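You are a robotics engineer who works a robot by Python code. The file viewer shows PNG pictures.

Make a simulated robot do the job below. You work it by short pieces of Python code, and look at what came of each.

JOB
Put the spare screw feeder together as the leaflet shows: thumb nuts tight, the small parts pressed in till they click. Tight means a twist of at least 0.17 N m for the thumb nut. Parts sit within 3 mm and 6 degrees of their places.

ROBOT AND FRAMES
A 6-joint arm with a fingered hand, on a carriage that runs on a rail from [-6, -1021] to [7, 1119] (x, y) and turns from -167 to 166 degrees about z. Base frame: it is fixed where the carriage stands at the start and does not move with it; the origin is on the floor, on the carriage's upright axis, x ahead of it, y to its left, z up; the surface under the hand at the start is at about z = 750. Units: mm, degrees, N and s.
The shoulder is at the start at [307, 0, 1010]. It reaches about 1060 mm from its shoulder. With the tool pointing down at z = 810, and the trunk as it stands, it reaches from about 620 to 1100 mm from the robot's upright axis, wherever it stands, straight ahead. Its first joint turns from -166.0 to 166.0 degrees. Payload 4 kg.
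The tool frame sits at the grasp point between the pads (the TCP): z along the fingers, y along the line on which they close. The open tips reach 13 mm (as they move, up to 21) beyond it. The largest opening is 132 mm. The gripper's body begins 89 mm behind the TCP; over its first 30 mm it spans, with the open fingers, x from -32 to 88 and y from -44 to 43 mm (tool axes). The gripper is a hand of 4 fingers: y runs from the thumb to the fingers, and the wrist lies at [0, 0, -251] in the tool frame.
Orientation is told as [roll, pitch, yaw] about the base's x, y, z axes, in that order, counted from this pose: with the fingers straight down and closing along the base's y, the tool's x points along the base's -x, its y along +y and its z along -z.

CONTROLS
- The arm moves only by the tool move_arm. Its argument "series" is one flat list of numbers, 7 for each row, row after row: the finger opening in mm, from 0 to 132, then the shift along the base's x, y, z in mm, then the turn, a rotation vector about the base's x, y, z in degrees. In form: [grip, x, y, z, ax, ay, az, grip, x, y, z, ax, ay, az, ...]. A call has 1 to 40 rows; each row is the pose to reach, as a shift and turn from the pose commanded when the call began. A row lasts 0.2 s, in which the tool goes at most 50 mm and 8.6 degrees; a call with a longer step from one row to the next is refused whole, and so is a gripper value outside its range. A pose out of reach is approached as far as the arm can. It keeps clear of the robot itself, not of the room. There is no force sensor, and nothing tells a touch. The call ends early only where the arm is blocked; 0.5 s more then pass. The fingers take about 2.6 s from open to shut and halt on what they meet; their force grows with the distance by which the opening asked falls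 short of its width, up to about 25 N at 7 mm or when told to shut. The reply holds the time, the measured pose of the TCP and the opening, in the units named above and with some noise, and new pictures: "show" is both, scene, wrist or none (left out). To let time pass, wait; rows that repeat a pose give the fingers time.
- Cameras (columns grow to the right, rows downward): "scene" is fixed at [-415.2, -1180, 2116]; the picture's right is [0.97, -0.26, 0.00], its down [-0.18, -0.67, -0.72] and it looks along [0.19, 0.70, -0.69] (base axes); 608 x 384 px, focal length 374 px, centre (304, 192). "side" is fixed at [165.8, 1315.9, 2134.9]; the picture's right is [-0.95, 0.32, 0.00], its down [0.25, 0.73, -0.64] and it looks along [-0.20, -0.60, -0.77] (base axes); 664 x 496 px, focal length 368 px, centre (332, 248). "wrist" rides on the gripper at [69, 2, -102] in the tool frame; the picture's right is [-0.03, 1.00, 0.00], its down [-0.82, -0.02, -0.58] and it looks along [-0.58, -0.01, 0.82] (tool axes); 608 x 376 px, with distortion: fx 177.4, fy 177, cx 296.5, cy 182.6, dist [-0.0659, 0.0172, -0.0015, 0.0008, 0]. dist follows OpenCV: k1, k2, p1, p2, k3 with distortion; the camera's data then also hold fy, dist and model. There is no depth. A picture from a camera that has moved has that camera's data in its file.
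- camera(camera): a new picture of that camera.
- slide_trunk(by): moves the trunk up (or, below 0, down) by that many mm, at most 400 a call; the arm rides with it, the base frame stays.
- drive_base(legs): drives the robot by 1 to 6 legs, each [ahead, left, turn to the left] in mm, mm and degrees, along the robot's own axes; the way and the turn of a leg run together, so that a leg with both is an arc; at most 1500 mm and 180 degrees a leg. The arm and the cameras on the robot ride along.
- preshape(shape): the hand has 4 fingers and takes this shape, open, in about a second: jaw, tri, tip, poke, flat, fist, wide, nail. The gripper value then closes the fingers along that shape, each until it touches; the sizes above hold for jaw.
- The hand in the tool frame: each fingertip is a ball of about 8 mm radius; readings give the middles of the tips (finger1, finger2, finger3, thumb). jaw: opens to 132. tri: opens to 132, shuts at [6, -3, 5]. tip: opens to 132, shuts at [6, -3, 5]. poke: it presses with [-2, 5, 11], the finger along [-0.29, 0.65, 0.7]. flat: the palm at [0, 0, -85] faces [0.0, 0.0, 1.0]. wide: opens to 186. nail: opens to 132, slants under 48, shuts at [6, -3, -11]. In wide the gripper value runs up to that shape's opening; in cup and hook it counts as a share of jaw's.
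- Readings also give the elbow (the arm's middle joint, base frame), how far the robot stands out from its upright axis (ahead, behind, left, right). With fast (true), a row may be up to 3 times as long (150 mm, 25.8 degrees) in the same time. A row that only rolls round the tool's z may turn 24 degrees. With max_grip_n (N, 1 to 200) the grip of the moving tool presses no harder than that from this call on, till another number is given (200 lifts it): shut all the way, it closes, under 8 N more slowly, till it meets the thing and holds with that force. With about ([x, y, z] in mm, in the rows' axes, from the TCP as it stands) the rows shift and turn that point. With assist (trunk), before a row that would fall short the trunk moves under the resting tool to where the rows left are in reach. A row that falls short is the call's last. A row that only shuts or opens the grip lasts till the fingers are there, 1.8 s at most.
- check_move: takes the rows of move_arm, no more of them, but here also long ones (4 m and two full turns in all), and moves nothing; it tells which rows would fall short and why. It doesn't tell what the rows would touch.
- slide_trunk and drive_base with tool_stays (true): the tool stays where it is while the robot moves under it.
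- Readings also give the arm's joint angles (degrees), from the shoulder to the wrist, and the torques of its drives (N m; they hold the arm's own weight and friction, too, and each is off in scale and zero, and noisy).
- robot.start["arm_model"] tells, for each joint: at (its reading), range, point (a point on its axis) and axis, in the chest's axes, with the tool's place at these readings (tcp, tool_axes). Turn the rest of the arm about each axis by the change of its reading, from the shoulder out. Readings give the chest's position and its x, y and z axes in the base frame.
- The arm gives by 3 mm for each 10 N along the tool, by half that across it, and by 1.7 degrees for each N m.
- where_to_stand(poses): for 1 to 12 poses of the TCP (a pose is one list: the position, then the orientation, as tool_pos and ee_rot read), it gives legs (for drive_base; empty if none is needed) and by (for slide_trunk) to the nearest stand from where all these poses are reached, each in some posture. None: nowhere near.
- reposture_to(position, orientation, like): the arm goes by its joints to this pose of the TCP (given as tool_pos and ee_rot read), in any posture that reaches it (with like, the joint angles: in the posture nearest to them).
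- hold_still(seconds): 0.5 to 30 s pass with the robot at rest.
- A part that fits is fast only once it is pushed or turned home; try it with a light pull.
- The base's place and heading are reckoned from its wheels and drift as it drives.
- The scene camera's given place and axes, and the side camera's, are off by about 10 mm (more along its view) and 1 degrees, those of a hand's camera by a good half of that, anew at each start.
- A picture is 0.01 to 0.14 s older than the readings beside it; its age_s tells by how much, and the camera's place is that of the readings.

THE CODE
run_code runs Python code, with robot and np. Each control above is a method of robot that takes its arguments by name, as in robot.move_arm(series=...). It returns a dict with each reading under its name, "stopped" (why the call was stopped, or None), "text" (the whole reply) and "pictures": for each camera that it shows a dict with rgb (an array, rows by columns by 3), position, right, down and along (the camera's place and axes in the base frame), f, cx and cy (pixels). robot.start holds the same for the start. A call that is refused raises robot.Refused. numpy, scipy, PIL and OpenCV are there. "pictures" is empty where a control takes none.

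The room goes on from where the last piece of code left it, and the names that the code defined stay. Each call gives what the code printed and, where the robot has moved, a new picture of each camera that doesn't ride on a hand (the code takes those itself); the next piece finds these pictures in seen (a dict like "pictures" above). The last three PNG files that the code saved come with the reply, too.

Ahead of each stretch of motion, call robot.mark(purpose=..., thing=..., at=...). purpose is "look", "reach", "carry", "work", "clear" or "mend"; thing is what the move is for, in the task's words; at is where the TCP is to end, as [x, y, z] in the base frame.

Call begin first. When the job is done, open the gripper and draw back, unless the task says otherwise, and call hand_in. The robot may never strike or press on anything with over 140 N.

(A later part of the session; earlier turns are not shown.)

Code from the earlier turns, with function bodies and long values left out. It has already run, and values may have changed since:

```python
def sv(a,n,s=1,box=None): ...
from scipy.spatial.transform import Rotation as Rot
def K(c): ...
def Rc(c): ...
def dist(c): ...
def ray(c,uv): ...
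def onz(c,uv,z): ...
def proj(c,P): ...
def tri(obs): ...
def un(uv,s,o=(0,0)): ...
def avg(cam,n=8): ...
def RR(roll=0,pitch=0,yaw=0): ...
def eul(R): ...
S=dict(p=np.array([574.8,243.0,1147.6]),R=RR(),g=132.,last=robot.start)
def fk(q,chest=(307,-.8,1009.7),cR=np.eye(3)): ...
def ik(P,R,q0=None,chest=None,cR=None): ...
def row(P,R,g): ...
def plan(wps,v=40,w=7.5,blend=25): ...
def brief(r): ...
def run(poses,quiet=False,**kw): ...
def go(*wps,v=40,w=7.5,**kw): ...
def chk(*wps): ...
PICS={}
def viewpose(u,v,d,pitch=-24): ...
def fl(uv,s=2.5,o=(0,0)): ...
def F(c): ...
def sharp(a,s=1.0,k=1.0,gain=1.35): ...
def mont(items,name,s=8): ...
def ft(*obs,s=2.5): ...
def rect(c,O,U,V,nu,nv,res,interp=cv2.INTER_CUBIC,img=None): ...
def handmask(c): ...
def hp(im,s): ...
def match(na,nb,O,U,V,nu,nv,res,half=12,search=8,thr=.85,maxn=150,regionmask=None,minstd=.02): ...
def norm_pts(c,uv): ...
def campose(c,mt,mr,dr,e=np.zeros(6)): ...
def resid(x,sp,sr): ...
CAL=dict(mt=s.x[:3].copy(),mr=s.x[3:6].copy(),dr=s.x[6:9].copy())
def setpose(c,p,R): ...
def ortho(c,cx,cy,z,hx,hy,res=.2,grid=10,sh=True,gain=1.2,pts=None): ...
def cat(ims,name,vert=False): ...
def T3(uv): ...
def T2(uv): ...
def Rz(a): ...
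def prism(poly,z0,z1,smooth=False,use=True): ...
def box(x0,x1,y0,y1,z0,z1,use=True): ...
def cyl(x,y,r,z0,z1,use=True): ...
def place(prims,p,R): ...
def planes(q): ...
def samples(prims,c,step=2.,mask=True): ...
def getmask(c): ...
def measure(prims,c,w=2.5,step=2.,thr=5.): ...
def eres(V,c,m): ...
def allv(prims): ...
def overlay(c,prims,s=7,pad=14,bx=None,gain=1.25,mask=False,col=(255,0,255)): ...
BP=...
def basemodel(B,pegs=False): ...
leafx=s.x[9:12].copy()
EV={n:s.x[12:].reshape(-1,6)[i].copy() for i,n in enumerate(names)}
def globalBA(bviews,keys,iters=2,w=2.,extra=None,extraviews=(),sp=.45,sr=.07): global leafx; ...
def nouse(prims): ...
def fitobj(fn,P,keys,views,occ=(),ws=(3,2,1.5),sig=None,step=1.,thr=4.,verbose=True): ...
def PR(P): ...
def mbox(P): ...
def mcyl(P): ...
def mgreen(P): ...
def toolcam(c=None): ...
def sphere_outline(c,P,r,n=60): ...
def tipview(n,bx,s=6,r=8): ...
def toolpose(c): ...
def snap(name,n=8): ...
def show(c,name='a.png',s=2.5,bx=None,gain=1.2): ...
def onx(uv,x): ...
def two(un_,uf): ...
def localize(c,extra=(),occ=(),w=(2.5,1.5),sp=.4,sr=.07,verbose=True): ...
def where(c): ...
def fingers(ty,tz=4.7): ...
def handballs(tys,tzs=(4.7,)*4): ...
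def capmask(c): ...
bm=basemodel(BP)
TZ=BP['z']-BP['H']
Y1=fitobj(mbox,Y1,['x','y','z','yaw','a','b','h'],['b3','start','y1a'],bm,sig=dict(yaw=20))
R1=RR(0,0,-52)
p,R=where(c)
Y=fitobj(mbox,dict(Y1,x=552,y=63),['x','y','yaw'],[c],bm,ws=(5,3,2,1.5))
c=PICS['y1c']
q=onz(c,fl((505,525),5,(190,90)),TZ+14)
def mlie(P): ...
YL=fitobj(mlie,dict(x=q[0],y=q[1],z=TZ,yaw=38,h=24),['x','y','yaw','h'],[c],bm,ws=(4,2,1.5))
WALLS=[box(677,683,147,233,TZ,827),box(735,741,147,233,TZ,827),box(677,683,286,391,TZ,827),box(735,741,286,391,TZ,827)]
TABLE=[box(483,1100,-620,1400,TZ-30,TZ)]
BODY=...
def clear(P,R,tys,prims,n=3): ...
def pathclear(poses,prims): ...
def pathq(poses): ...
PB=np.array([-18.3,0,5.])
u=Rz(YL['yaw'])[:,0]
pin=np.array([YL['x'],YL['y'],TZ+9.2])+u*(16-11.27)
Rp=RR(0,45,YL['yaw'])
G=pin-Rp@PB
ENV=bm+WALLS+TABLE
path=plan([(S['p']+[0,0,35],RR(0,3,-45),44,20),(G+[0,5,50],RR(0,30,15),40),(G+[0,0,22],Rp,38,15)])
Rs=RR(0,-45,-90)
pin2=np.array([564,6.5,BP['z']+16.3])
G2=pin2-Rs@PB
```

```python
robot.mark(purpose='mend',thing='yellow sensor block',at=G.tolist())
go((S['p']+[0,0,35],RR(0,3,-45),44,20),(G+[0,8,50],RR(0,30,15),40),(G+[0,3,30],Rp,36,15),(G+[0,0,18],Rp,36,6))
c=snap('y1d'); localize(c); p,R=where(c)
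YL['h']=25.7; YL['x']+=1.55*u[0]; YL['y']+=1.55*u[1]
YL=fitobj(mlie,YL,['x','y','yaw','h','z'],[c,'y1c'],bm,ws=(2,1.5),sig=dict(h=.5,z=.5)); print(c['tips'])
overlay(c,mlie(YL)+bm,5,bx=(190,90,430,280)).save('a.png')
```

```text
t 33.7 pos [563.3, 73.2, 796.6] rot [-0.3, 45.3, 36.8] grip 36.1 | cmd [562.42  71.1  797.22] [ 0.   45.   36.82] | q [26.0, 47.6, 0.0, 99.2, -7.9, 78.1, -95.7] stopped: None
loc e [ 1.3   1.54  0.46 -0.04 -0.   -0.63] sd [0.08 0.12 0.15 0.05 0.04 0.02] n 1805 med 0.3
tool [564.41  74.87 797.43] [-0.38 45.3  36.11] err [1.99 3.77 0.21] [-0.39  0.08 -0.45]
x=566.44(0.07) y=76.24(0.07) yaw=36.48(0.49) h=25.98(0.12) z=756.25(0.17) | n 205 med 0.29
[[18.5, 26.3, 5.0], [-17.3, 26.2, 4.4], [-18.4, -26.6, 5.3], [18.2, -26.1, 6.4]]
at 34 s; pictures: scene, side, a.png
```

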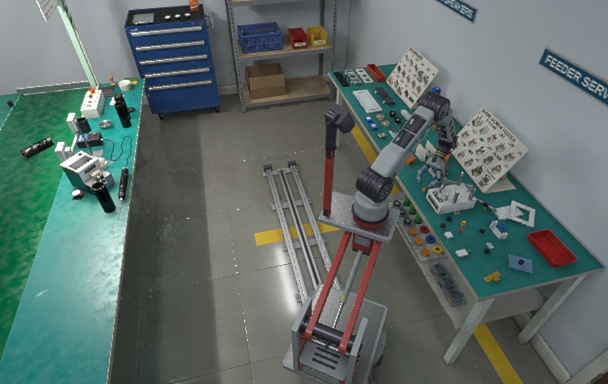

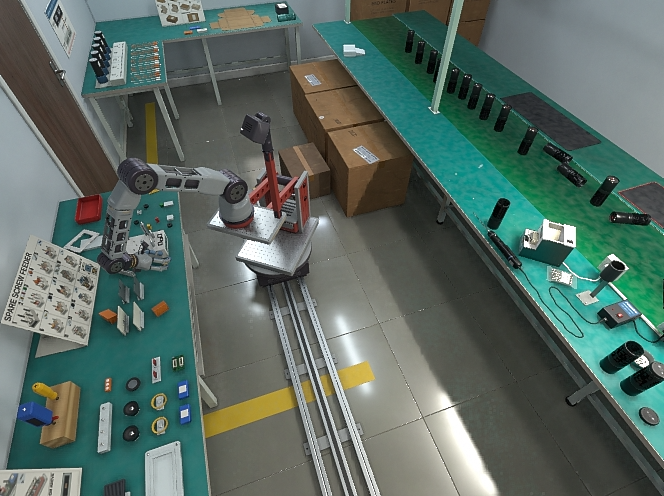

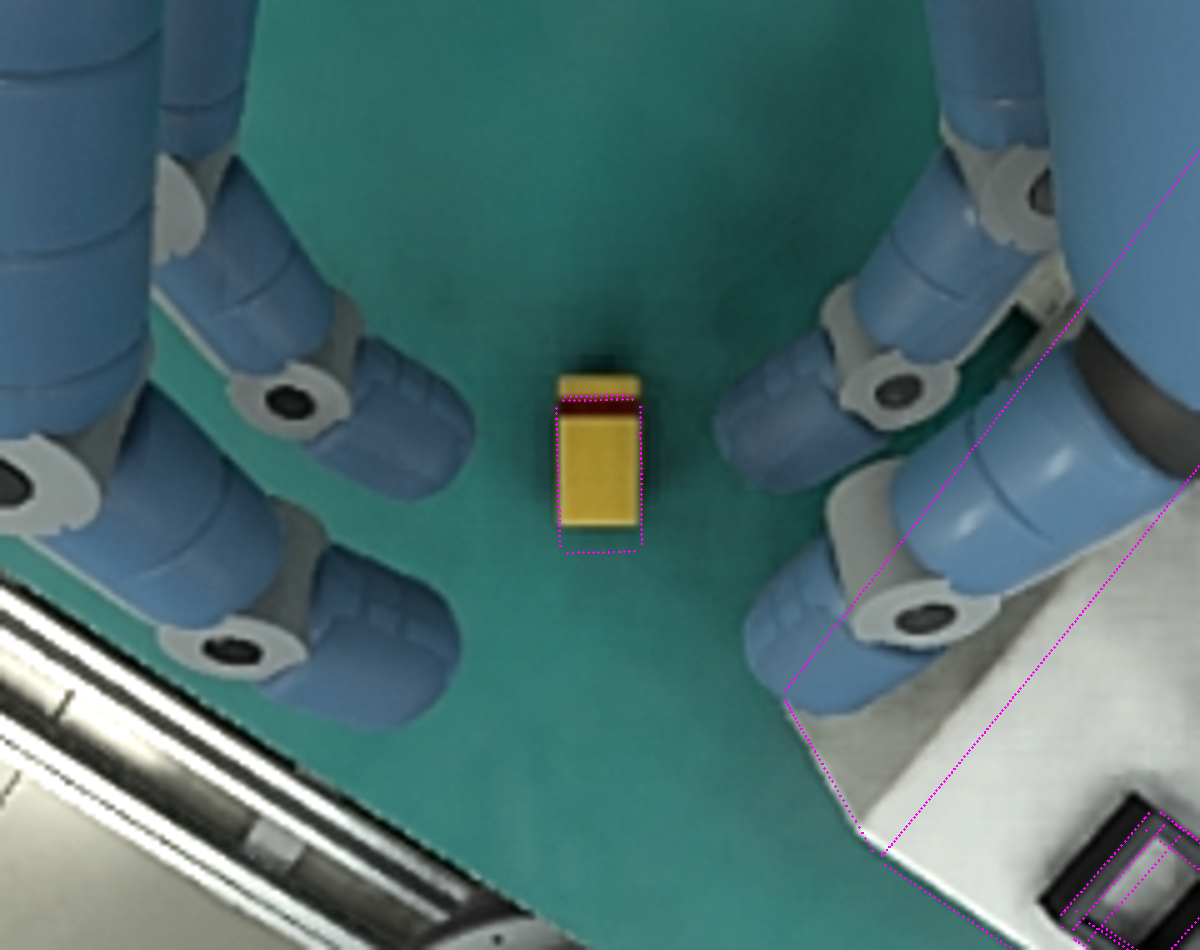

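```python
c=PICS['y1d']
# coarse search over mount z / x offset
def score(c,prims):
    m=measure(prims,c,1.5,3.); r=eres(allv(prims),c,m)/m['w']; return (m['w']*np.exp(-r*r/.5)).sum()
best=[]
for dz in np.arange(-8,8.1,1.):
    d=c; setpose(d,*campose(c,CAL['mt']+[0,0,dz],CAL['mr'],CAL['dr'])); d['position']=d['position']+[0,0,dz]; best.append((round(score(d,bm)),dz))
print(best)
dz=max(best)[1]; CAL['mt']=CAL['mt']+[0,0,dz]; BP['z']-=dz; leafx[2]-=dz*.5
for n,c in PICS.items(): setpose(c,*campose(c,CAL['mt'],CAL['mr'],CAL['dr'],EV.get(n,np.zeros(6))))
BV=['start','a1','b0','b1','b2','b3','y1a','y1c','y1d']
globalBA(BV,list(BP),iters=3,w=2.5)
overlay('y1d',basemodel(BP),4).save('a.png')
```

```text
[(97, np.float64(-8.0)), (142, np.float64(-7.0)), (182, np.float64(-6.0)), (155, np.float64(-5.0)), (205, np.float64(-4.0)), (201, np.float64(-3.0)), (288, np.float64(-2.0)), (282, np.float64(-1.0)), (369, np.float64(0.0)), (510, np.float64(1.0)), (517, np.float64(2.0)), (328, np.float64(3.0)), (137, np.float64(4.0)), (196, np.float64(5.0)), (159, np.float64(6.0)), (136, np.float64(7.0)), (438, np.float64(8.0))]
{'start': 0.244, 'a1': 0.196, 'b0': 0.12, 'b1': 0.136, 'b2': 0.169, 'b3': 0.16, 'y1a': 0.184, 'y1c': 0.232, 'y1d': 0.308}
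{'mt': array([1.84, 0.89, 0.7 ]), 'mr': array([0.28, 0.33, 0.16]), 'dr': array([ 0.38, -0.19,  0.  ])} [0.46 0.51 0.84 0.03 0.04 0.06 0.52 0.45 0.05]
{'x': 646.55, 'y': -43.12, 'z': 811.3, 'yaw': -0.28, 'L': 97.5, 'W': 63.63, 'H': 58.62, 'pf': -24.9, 'pr': 64.81, 'py': 54.8, 'ph': 69.94, 'pc': 2.45, 'sx': -80.69, 'sy': 25.93, 'so': 10.2, 'si': 7.67, 'sh': 5.63, 'rx': -88.08, 'rox': 7.2, 'roy': 10.2, 'ox': -51.7, 'oy': 28.0, 'orad': 6.94, 'oh': 30.83, 'st': 52.25, 'sr': 2.06, 'ts': 85.6, 'tox': 2.65, 'toy': 2.57}
start [ 0.02 -0.02  0.35 -0.01 -0.05  0.06]
a1 [ 0.75  0.51 -0.01 -0.05  0.09  0.02]
L1 [-0.25 -0.69  0.71 -0.01 -0.02  0.01]
L2 [0.3  0.02 1.14 0.03 0.02 0.01]
L3 [-0.32  0.57 -1.13  0.    0.   -0.05]
b0 [-0.18 -0.44  0.75  0.14  0.03  0.01]
b1 [ 0.41 -0.02 -0.49  0.02  0.    0.09]
b2 [-0.38  0.39 -0.36 -0.05 -0.04 -0.01]
b3 [-0.35  0.04 -0.1  -0.01  0.08  0.04]
y1a [ 0.13 -0.16 -0.13 -0.   -0.02  0.01]
y1c [-0.05  0.23 -0.03 -0.01 -0.08 -0.08]
y1d [ 0.19 -0.66 -0.21 -0.4  -0.13 -0.03]
at 34 s; pictures: a.png
```

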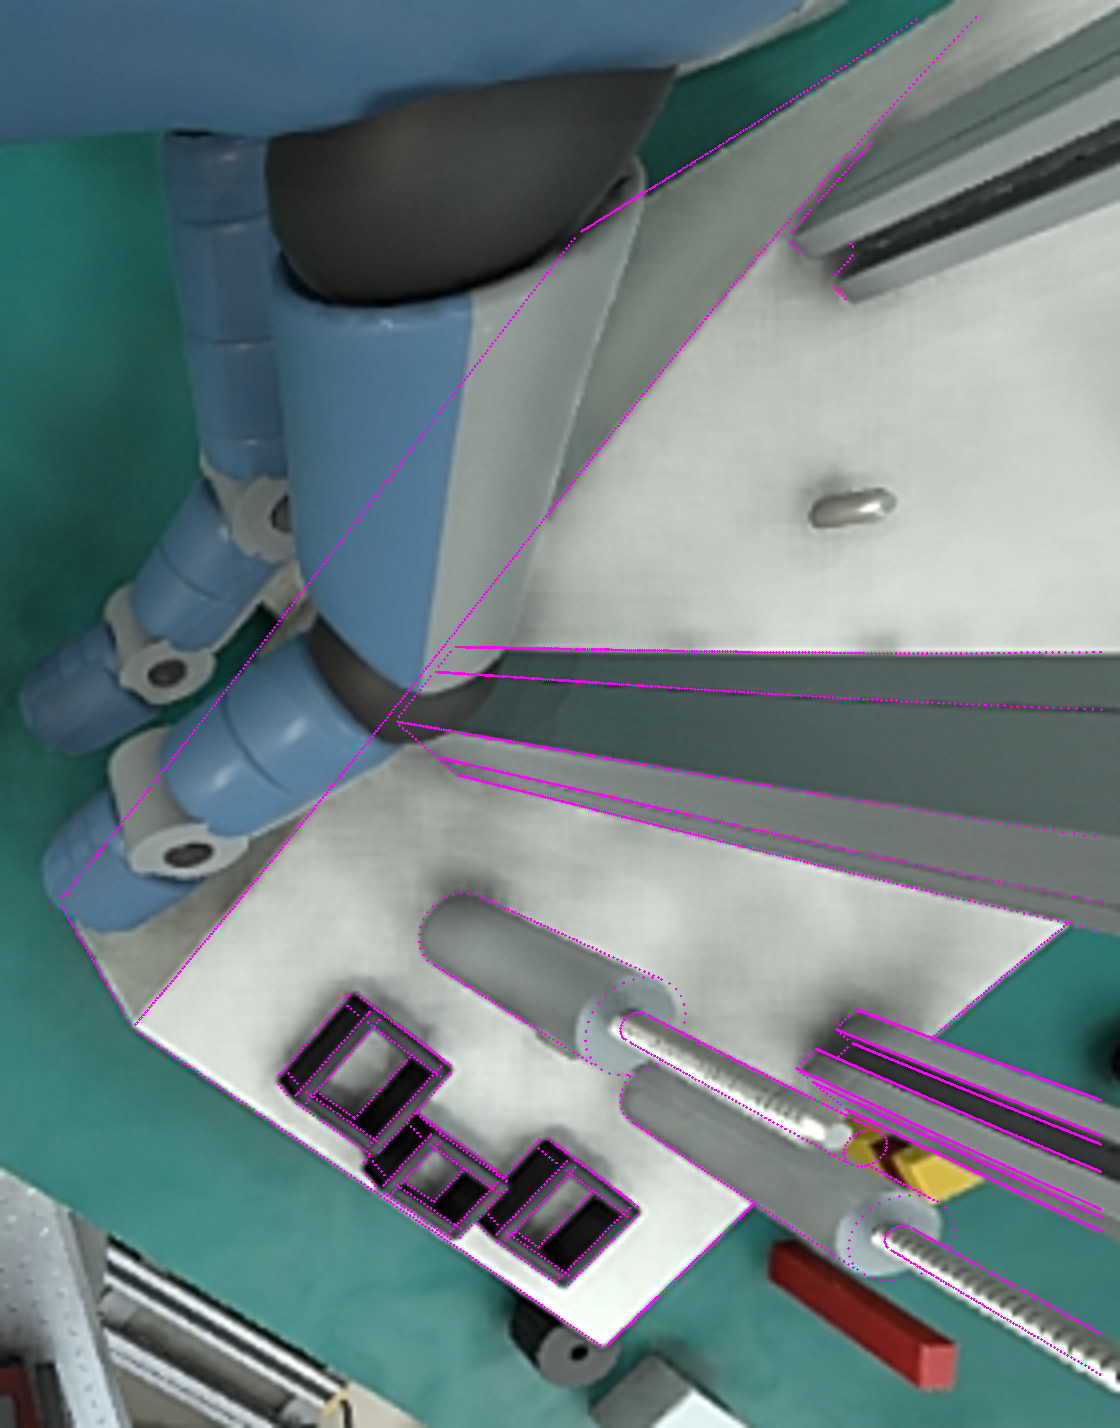

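```python
BP.update(oh=29.8,st=50.,sh=6.,sr=2.3)
globalBA(BV,list(BP),iters=3,w=2.,sp=.6,sr=.15)
bm=basemodel(BP); TZ=BP['z']-BP['H']
c=PICS['y1d']; p,R=where(c)
q=onz(c,fl((599,450),5,(190,90)),TZ+14)
YL=fitobj(mlie,dict(YL,x=q[0],y=q[1],z=TZ),['x','y','yaw','h','z'],[c,'y1c'],bm,ws=(2,1.5),sig=dict(h=.5,z=1.5))
cat([overlay('y1d',bm,4,bx=(330,150,608,376)),cat([overlay(c,mlie(YL),8),overlay('y1c',mlie(YL),8)],None,True)],'a.png')
tipview('y1d',(240,145,380,245),9).save('b.png')
```

```text
{'start': 0.216, 'a1': 0.187, 'b0': 0.114, 'b1': 0.13, 'b2': 0.152, 'b3': 0.146, 'y1a': 0.168, 'y1c': 0.228, 'y1d': 0.269}
{'mt': array([1.95, 0.36, 1.09]), 'mr': array([0.28, 0.35, 0.14]), 'dr': array([ 0.34,  0.08, -0.05])} [0.55 0.66 0.96 0.05 0.05 0.09 0.62 0.56 0.09]
{'x': 646.37, 'y': -43.6, 'z': 810.85, 'yaw': -0.3, 'L': 97.58, 'W': 63.65, 'H': 58.83, 'pf': -24.79, 'pr': 64.96, 'py': 54.89, 'ph': 69.82, 'pc': 2.45, 'sx': -80.69, 'sy': 25.9, 'so': 10.21, 'si': 7.67, 'sh': 5.84, 'rx': -88.13, 'rox': 7.21, 'roy': 10.15, 'ox': -51.76, 'oy': 28.01, 'orad': 6.97, 'oh': 29.99, 'st': 50.31, 'sr': 2.24, 'ts': 84.77, 'tox': 2.49, 'toy': 2.68}
start [-0.13  0.02  0.41 -0.03 -0.06  0.06]
a1 [ 0.68  0.67 -0.2  -0.08  0.06  0.01]
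L1 [-0.37 -0.62  0.6  -0.02 -0.01  0.02]
L2 [0.26 0.01 1.07 0.03 0.04 0.02]
L3 [-0.31  0.5  -1.18  0.    0.01 -0.04]
b0 [ 0.03 -0.62  0.79  0.13  0.05  0.02]
b1 [ 0.54  0.06 -0.47  0.01  0.01  0.04]
b2 [-0.28  0.48 -0.34 -0.06 -0.04 -0.05]
b3 [-0.49  0.21 -0.17 -0.03  0.06 -0.01]
y1a [ 0.3  -0.09 -0.47 -0.08 -0.06 -0.03]
y1c [-0.34 -0.16  0.    0.01 -0.15  0.1 ]
y1d [ 0.27 -0.51  0.16 -0.28 -0.02 -0.05]
tool [563.59  72.13 797.19] [-0.67 45.43 36.47] err [ 1.17  1.03 -0.02] [-0.64  0.06  0.13]
x=567.16(0.05) y=74.84(0.05) yaw=36.07(0.33) h=25.96(0.10) z=750.57(0.15) | n 217 med 0.12
at 34 s; pictures: a.png, b.png
```

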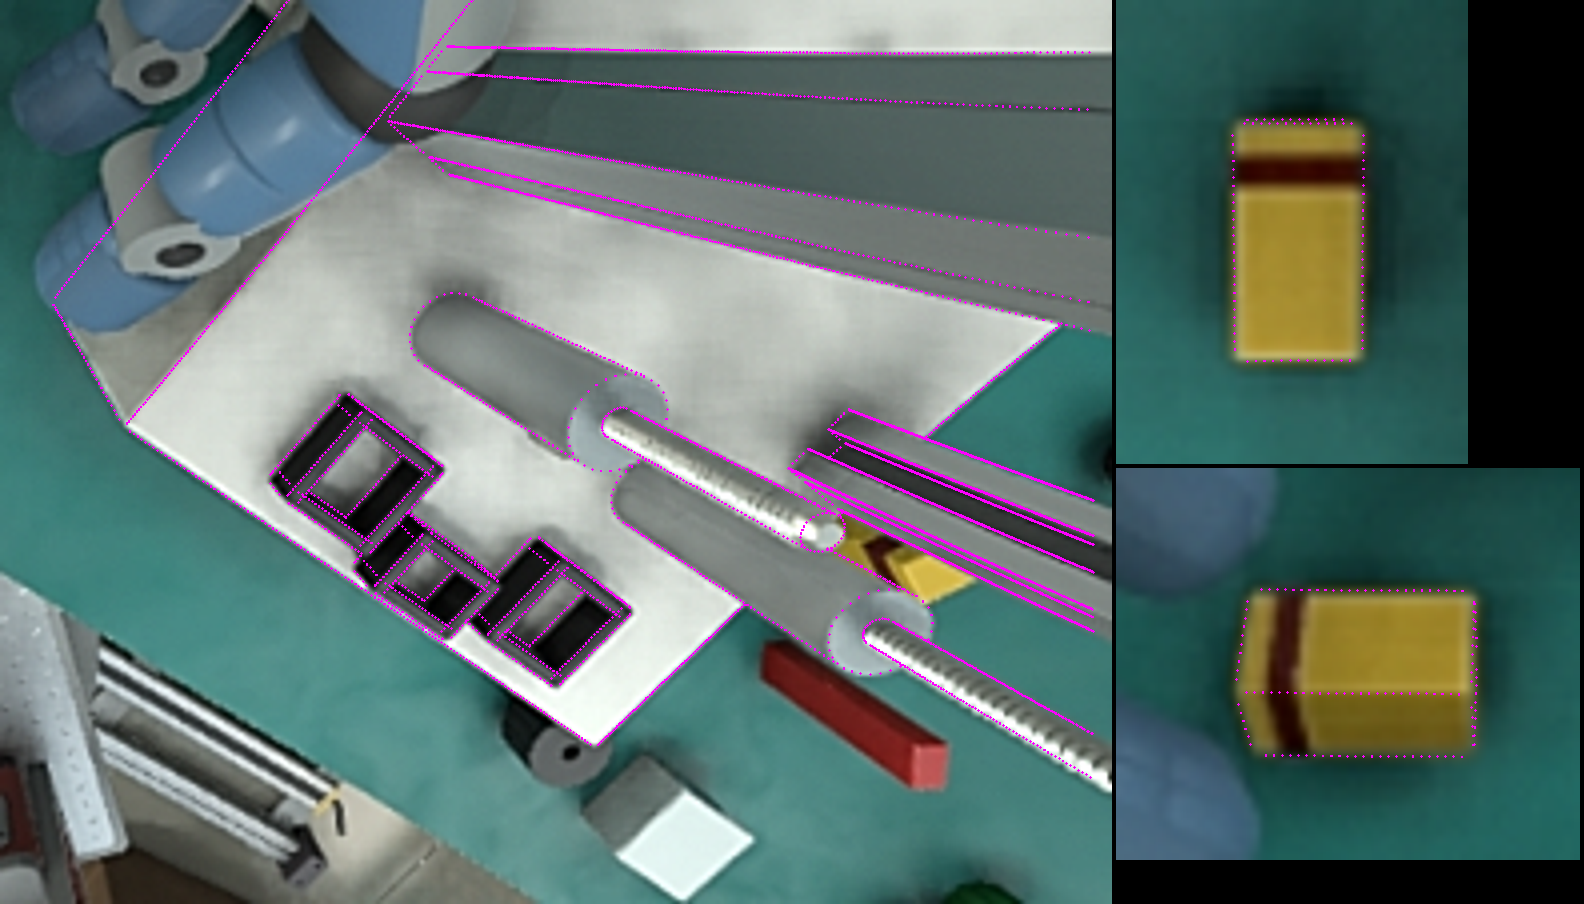

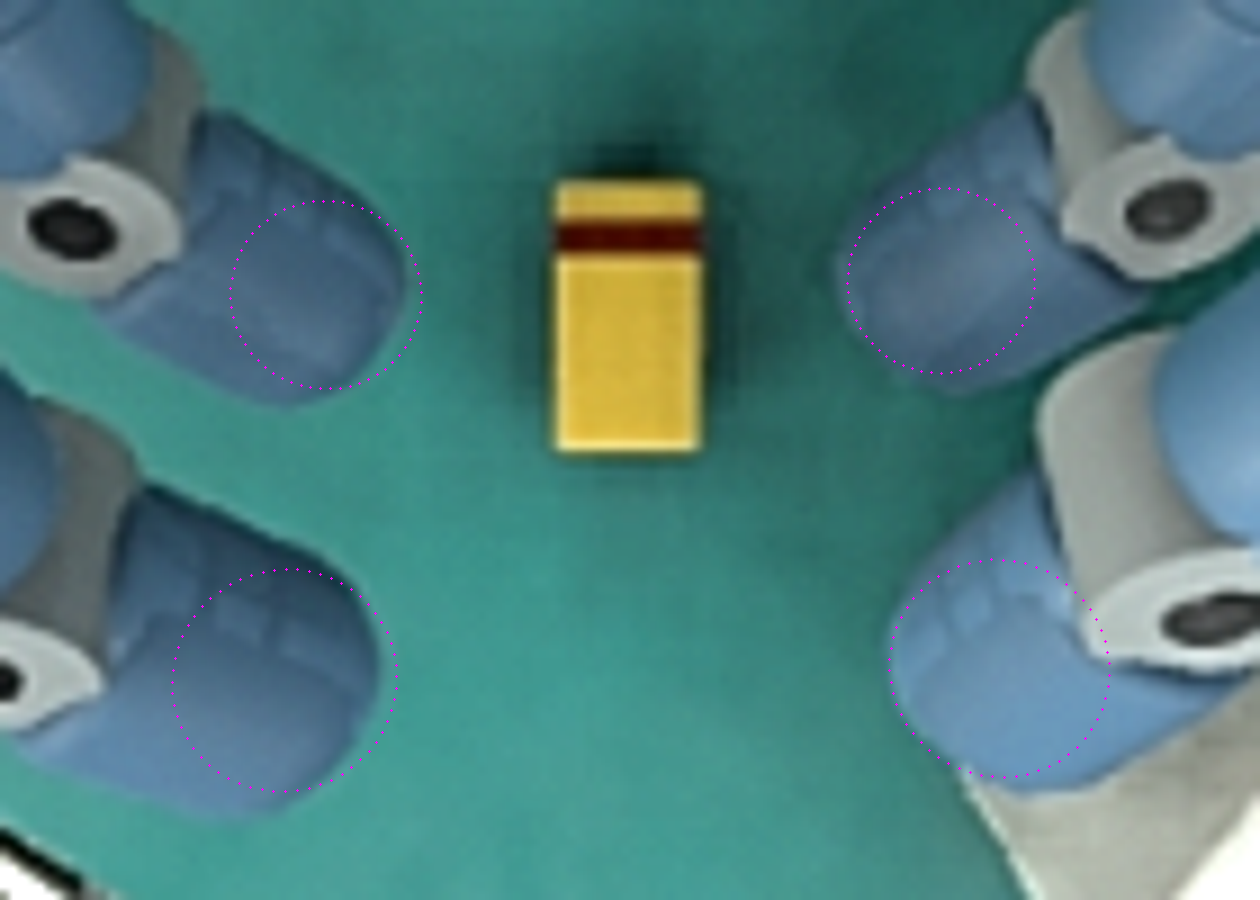

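```python
TZ=750.8; TABLE=[box(483,1100,-620,1400,TZ-30,TZ)]
u=Rz(YL['yaw'])[:,0]; pin=np.array([YL['x'],YL['y'],TZ+9.6])+u*3.5
err=p-S['p']; G=pin-R@(PB+[0,.7,0])-err; print(G)
robot.mark(purpose='mend',thing='yellow sensor block',at=G.tolist())
go((G,None,36,4))
def grip(g,n=None,rows=1):
    kw={} if n is None else dict(max_grip_n=n)
    r=run([(S['p'],S['R'],g)]*rows,**kw); print('tips',r['fingertips']); return r
c=snap('y1e'); localize(c); where(c); print(c['tq'],PICS['y1d']['tq'])
grip(0,15)
c=snap('y1f'); localize(c); where(c)
cat([overlay('y1e',mlie(YL),6,bx=(240,130,380,250)),overlay('y1f',mlie(YL),6,bx=(240,130,380,250))],'a.png')
```

```text
[561.74  69.84 776.98]
t 35.2 pos [561.6, 70.4, 776.9] rot [-0.3, 45.3, 36.7] grip 36.1 | cmd [561.74  69.84 776.98] [ 0.   45.   36.82] | q [26.0, 49.5, 0.0, 99.4, -8.0, 76.0, -95.4] stopped: None
loc e [ 0.59 -0.72  0.92  0.2  -0.11  0.01] sd [0.09 0.07 0.13 0.04 0.04 0.02] n 1110 med 0.23
tool [561.66  70.38 777.65] [-0.16 45.1  36.83] err [-0.08  0.54  0.68] [-0.15  0.01  0.13]
[0.47, -24.06, 0.37, -4.26, -0.08, 0.85, -0.05] [0.88, -24.14, 0.44, -4.34, -0.15, 0.84, -0.05]
t 37.0 pos [561.7, 70.4, 777.1] rot [-0.2, 45.2, 36.8] grip 0.1 | cmd [561.74  69.84 776.98] [ 0.   45.   36.82] | q [26.0, 49.5, 0.0, 99.4, -8.0, 76.0, -95.4] stopped: None
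tips [[17.6, 8.3, 5.6], [-17.4, 13.2, 6.1], [-17.9, -13.0, 5.3], [17.9, -3.7, 6.0]]
loc e [ 0.65 -0.77  1.01  0.2  -0.1  -0.02] sd [0.09 0.07 0.14 0.04 0.04 0.02] n 1171 med 0.24
tool [561.72  70.41 777.88] [-0.09 45.04 36.88] err [-0.02  0.57  0.91] [-0.08 -0.    0.12]
at 37 s; pictures: scene, side, a.png
```

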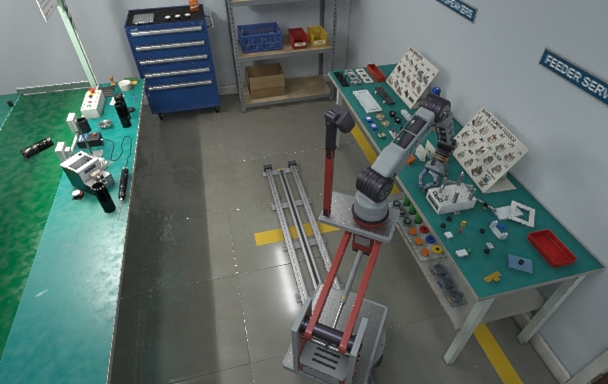

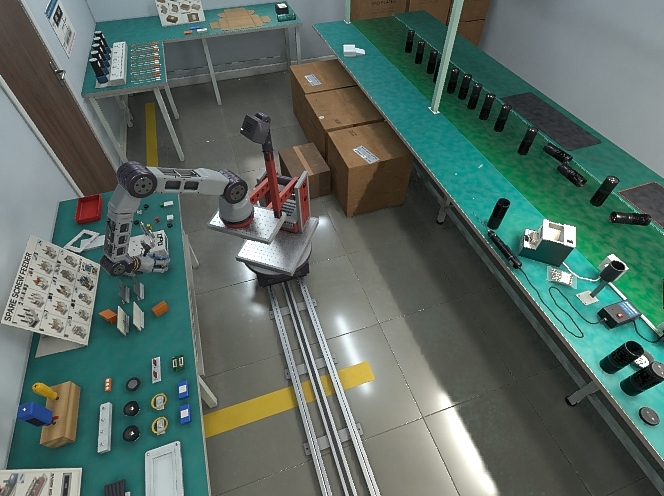

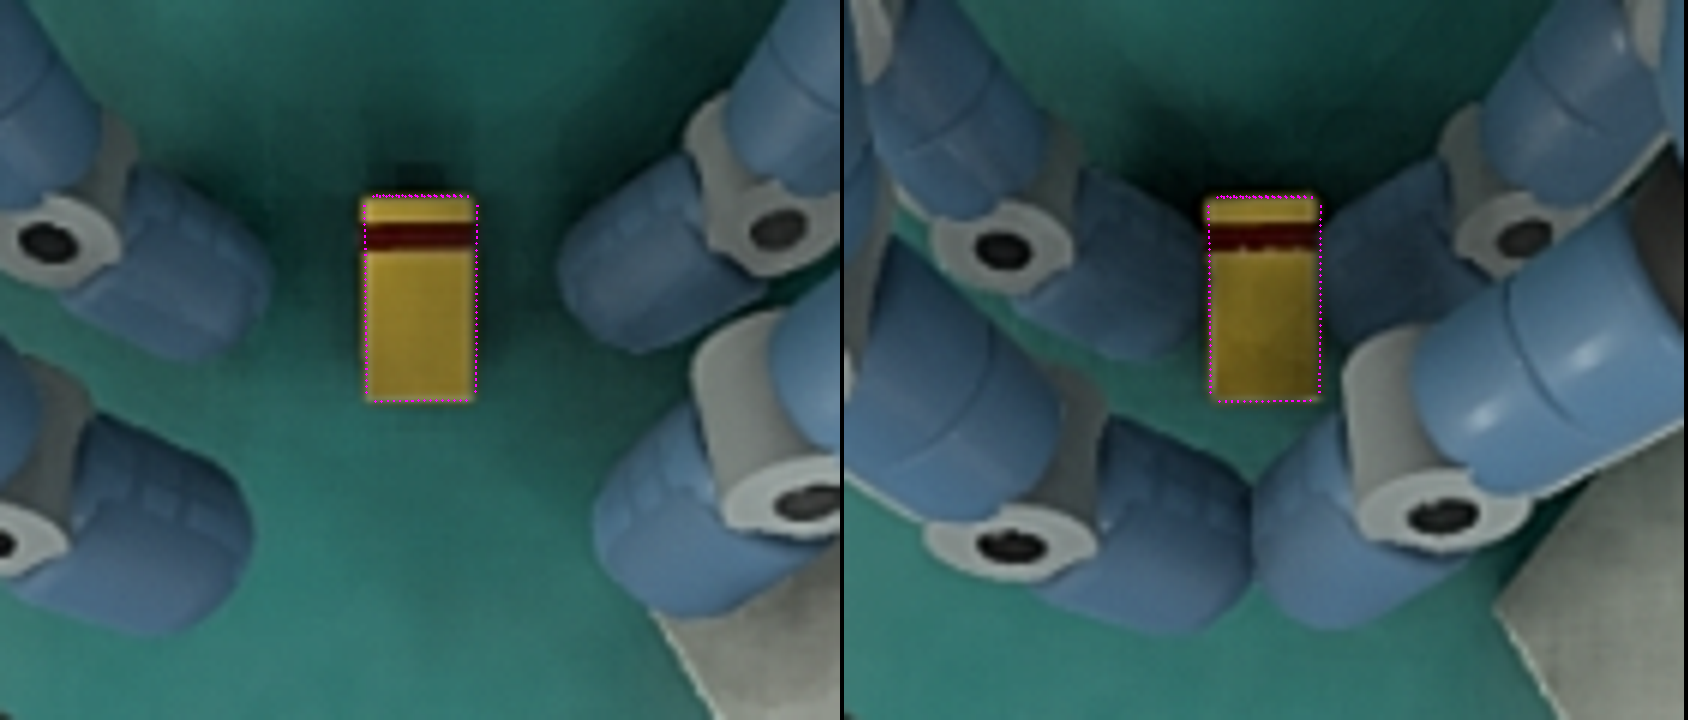

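```python
ENV=bm+WALLS+TABLE
p,R=toolpose(PICS['y1f'])
ob=np.array([YL['x'],YL['y'],TZ+7])-u*13; oR=Rz(YL['yaw'])@Rot.from_euler('y',90,degrees=True).as_matrix()
H_p,H_R=R.T@(ob-p),R.T@oR
def tool_for(op,oR_,Hp=None,HR=None):
    Hp=H_p if Hp is None else Hp; HR=H_R if HR is None else HR
    Rt=oR_@HR.T; return np.array(op)-Rt@Hp,Rt
G2,Rs=tool_for([560,6,BP['z']],Rz(-90)); print(G2,eul(Rs),clear(G2,Rs,[7,13,13,7],ENV),clear(G2,Rs,20,ENV))
path=plan([(S['p']+[0,0,16],None,0,8),(S['p']+[-8,8,60],RR(0,38,27),0,25),([535,85,865],RR(0,0,-25),0),([540,65,865],RR(0,-25,-65),0),(G2+[-4,15,35],Rs,0),(G2+[0,4,14],Rs,0,8)])
print(len(path),pathclear(path,ENV)); print(pathq(path)[::3])
robot.mark(purpose='mend',thing='yellow sensor block',at=G2.tolist())
run(path)
c=snap('y1g'); localize(c); p,R=where(c); print(c['tips'])
def held(c,prims,Hp=None,HR=None):
    p,R=toolpose(c); Hp=H_p if Hp is None else Hp; HR=H_R if HR is None else HR; return place(prims,p+R@Hp,R@HR)
YM=[box(-7,7,-7,7,0,26)]
overlay(c,held(c,YM)+bm,5,bx=(190,60,430,280)).save('a.png')
```

```text
[559.62  26.08 816.85] [ -1.23 -44.95 -89.2 ] [(7.0, 0, [18.0, -7.0, 5.0]), (11.5, 20, [-18.0, 13.0, 5.0]), (11.5, 22, [-18.0, 13.0, 5.0])] [(7.1, 0, [18.0, 20.0, 5.0]), (8.1, 1, [-18.0, 39.0, -20.0]), (11.8, 20, [-18.0, 20.0, 5.0])]
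26 (10.1, 39, [-18.0, 8.0, 5.0])
[[ 26.28  48.48  99.74  -7.79  76.38 -95.8    0.  ]
 [ 28.47  38.57 105.15  -1.65  73.62 -91.12   0.  ]
 [ 30.14  29.74 114.63   2.48  60.03 -76.55   0.  ]
 [ 29.81  20.95 124.7    3.87  45.04 -59.5    0.  ]
 [ 26.2   14.33 132.99  -4.43  32.03 -31.31   0.  ]
 [ 19.7   14.84 134.08 -26.8   33.74  13.05   0.  ]
 [ 14.38  19.11 131.63 -38.38  43.65  46.17   0.  ]
 [ 13.44  29.49 122.55 -37.8   60.14  61.48   0.  ]
 [ 14.79  34.5  119.75 -38.17  63.5   66.45   0.  ]]
t 42.6 pos [559.1, 30.8, 830.0] rot [-1.4, -44.7, -89.2] grip 0.1 | cmd [559.62  30.08 830.85] [ -1.23 -44.95 -89.2 ] | q [15.2, 35.2, 0.0, 119.9, -38.7, 62.6, 66.9] stopped: None
loc e [ 0.12 -0.05  1.04  0.12 -0.1   0.09] sd [0.17 0.12 0.17 0.04 0.03 0.05] n 637 med 0.19
tool [559.34  31.08 830.81] [ -1.2  -44.7  -89.25] err [-0.28  1.   -0.04] [ 0.25 -0.01 -0.04]
[[17.8, 7.9, 4.6], [-17.2, 10.3, 4.6], [-18.6, -12.1, 5.2], [17.4, -2.9, 4.4]]
at 43 s; pictures: scene, side, a.png
```

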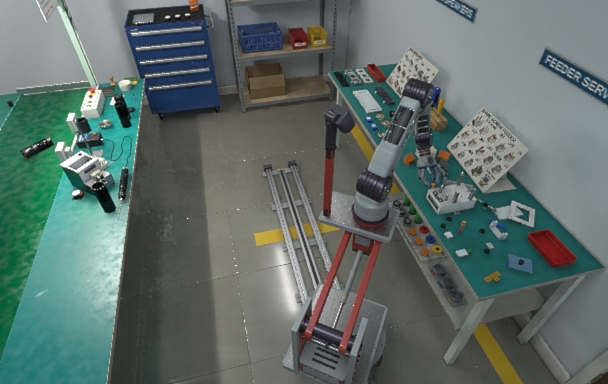

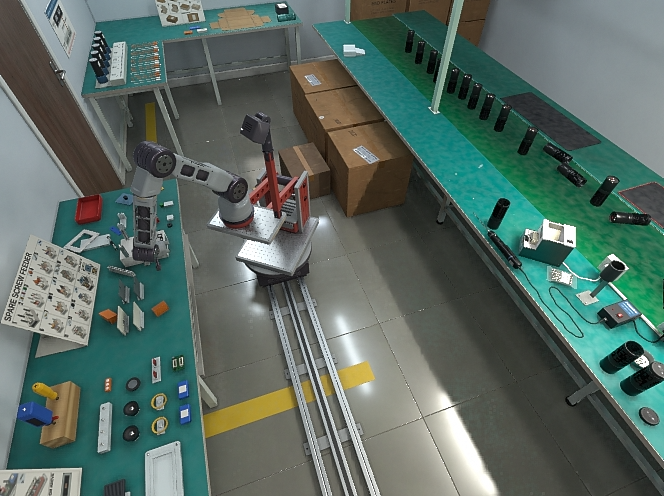

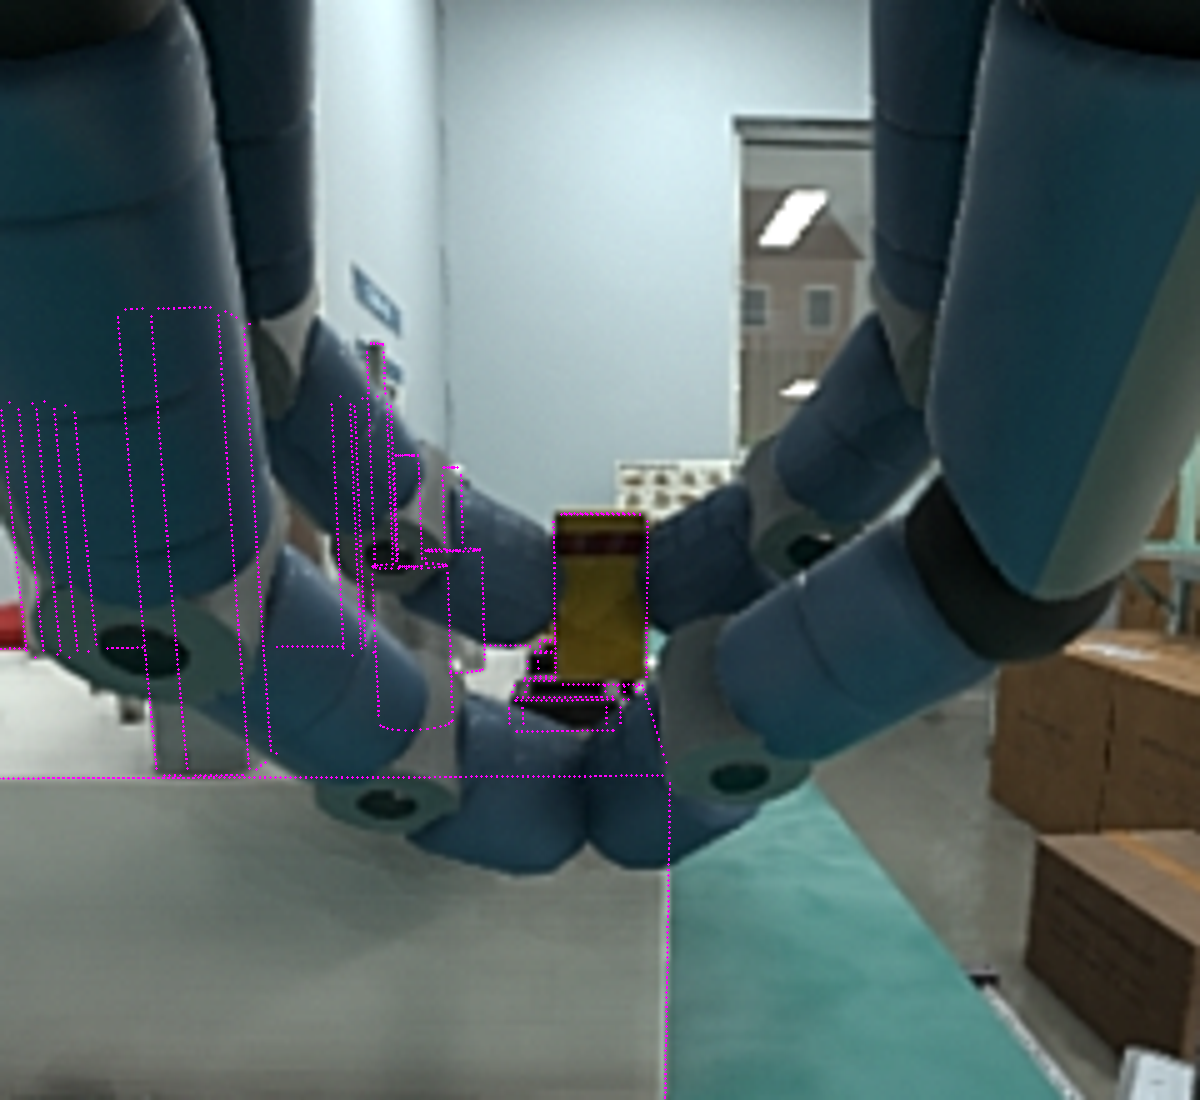

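```python
err=p-S['p']
robot.mark(purpose='mend',thing='yellow sensor block',at=(G2-err).tolist())
go((G2-err+[0,0,4],None,0,4),(G2-err+[0,0,-.3],None,0,1.5))
c=snap('y1h'); localize(c); where(c)
grip(34)
c=snap('y1i'); localize(c); where(c)
cat([overlay('y1h',held(PICS['y1h'],YM),6,bx=(240,130,380,250)),overlay('y1i',held(c,YM),6,bx=(240,130,380,250))],'a.png')
```

```text
t 44.1 pos [559.7, 26.4, 816.7] rot [-1.2, -44.8, -89.1] grip 0.1 | cmd [559.9   25.08 816.59] [ -1.23 -44.95 -89.2 ] | q [15.7, 36.8, 0.0, 120.3, -39.8, 60.9, 68.1] stopped: None
loc e [ 0.07 -0.42  0.09  0.02 -0.1   0.  ] sd [0.14 0.11 0.14 0.04 0.03 0.04] n 578 med 0.16
tool [559.62  26.42 816.02] [ -1.09 -44.8  -89.14] err [-0.28  1.34 -0.57] [ 0.16 -0.09  0.15]
t 45.1 pos [559.7, 26.5, 816.8] rot [-1.2, -44.8, -89.1] grip 34.0 | cmd [559.9   25.08 816.59] [ -1.23 -44.95 -89.2 ] | q [15.7, 36.8, 0.0, 120.3, -39.8, 60.9, 68.1] stopped: None
tips [[18.1, 25.4, 4.7], [-18.3, 24.9, 6.1], [-18.1, -25.9, 6.1], [18.3, -24.9, 4.9]]
loc e [ 0.17 -0.32  0.21  0.03 -0.07 -0.04] sd [0.15 0.11 0.16 0.04 0.03 0.05] n 725 med 0.2
tool [559.62  26.62 816.21] [ -1.13 -44.78 -89.15] err [-0.28  1.54 -0.37] [ 0.17 -0.06  0.12]
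at 45 s; pictures: scene, side, a.png
```

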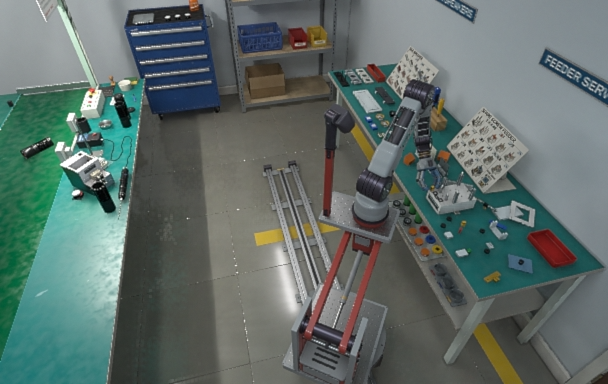

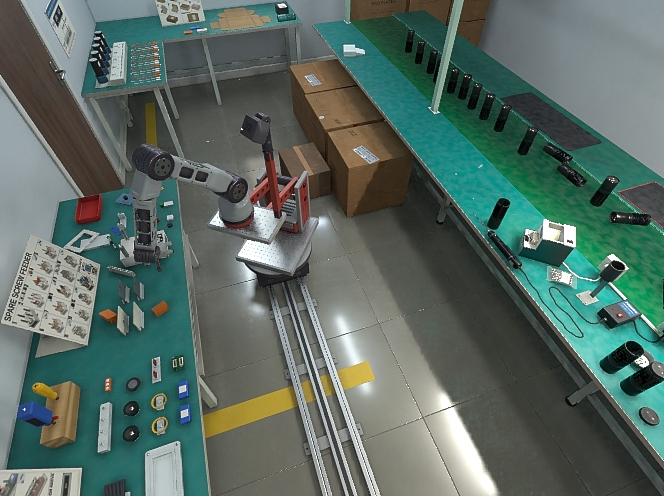

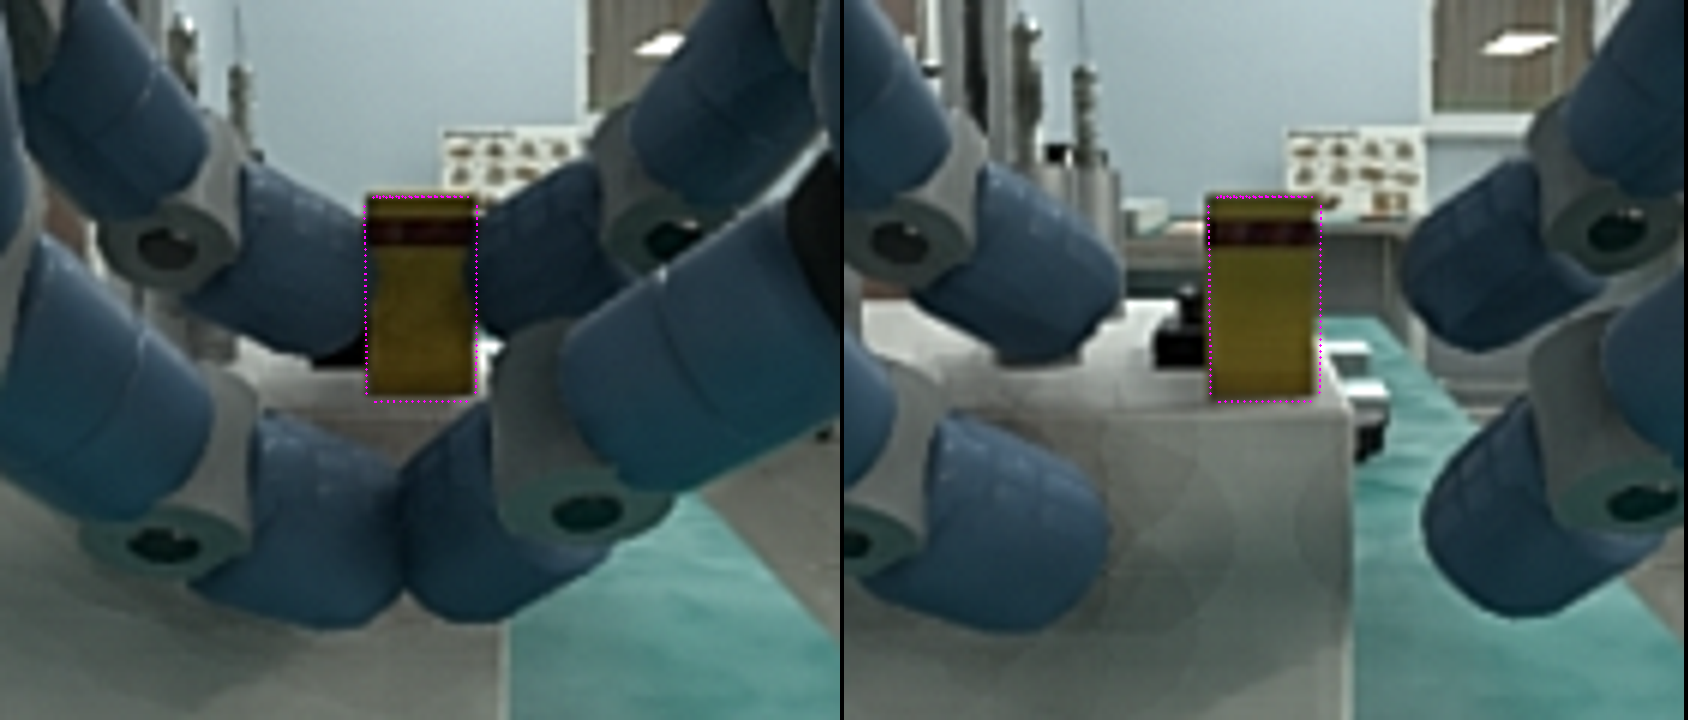

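```python
p,R=toolpose(PICS['y1i']); q=p+R@H_p; print(q)
YS=dict(x=q[0],y=q[1],z=BP['z'],yaw=0,a=14,b=14,h=26)
R1=RR(0,0,BP['yaw']); G=np.array([q[0],q[1],BP['z']+18.5])-R1@PB
path=plan([(S['p']+[0,14,14],None,34,7),(S['p']+[-6,26,45],RR(0,-38,-80),34,20),([535,25,885],RR(0,-10,-25),34),(G+[-3,0,38],R1,34,20),(G+[0,0,22],R1,34,6)])
print(len(path),pathclear(path,ENV+mbox(YS)),clear(G,R1,25,ENV))
robot.mark(purpose='mend',thing='yellow sensor block',at=G.tolist())
run(path)
c=snap('y1j'); localize(c,occ=mbox(YS)); p,R=where(c); print(c['tips'])
YS=fitobj(mbox,YS,['x','y','yaw'],[c,'y1i'],bm,ws=(2,1.5))
overlay(c,mbox(YS)+bm,5,bx=(190,60,430,280)).save('a.png')
```

```text
[560.05   6.56 810.16]
19 (5.8, 1, [-18.0, 42.0, -15.0]) [(5.0, 19, [-18.0, -25.0, 5.0]), (6.5, 21, [-18.0, -25.0, 5.0]), (7.7, 22, [-18.0, -25.0, 5.0])]
t 49.4 pos [542.0, 6.4, 855.8] rot [0.0, 0.2, -0.2] grip 34.0 | cmd [541.75   6.66 856.35] [ 0.   0.  -0.3] | q [39.1, 14.0, 0.0, 135.7, 0.0, 30.4, -76.5] stopped: None
loc e [ 0.44  0.08 -0.25 -0.01 -0.15  0.02] sd [0.18 0.15 0.16 0.05 0.06 0.03] n 704 med 0.17
tool [542.31   7.04 855.89] [ 0.    0.   -0.22] err [ 0.56  0.39 -0.47] [0.   0.   0.08]
[[18.1, 25.4, 4.7], [-18.3, 24.9, 6.1], [-18.1, -25.9, 6.1], [18.3, -24.9, 4.9]]
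x=560.46(0.10) y=8.10(0.08) yaw=-1.46(0.79) | n 202 med 0.23
at 49 s; pictures: scene, side, a.png
```

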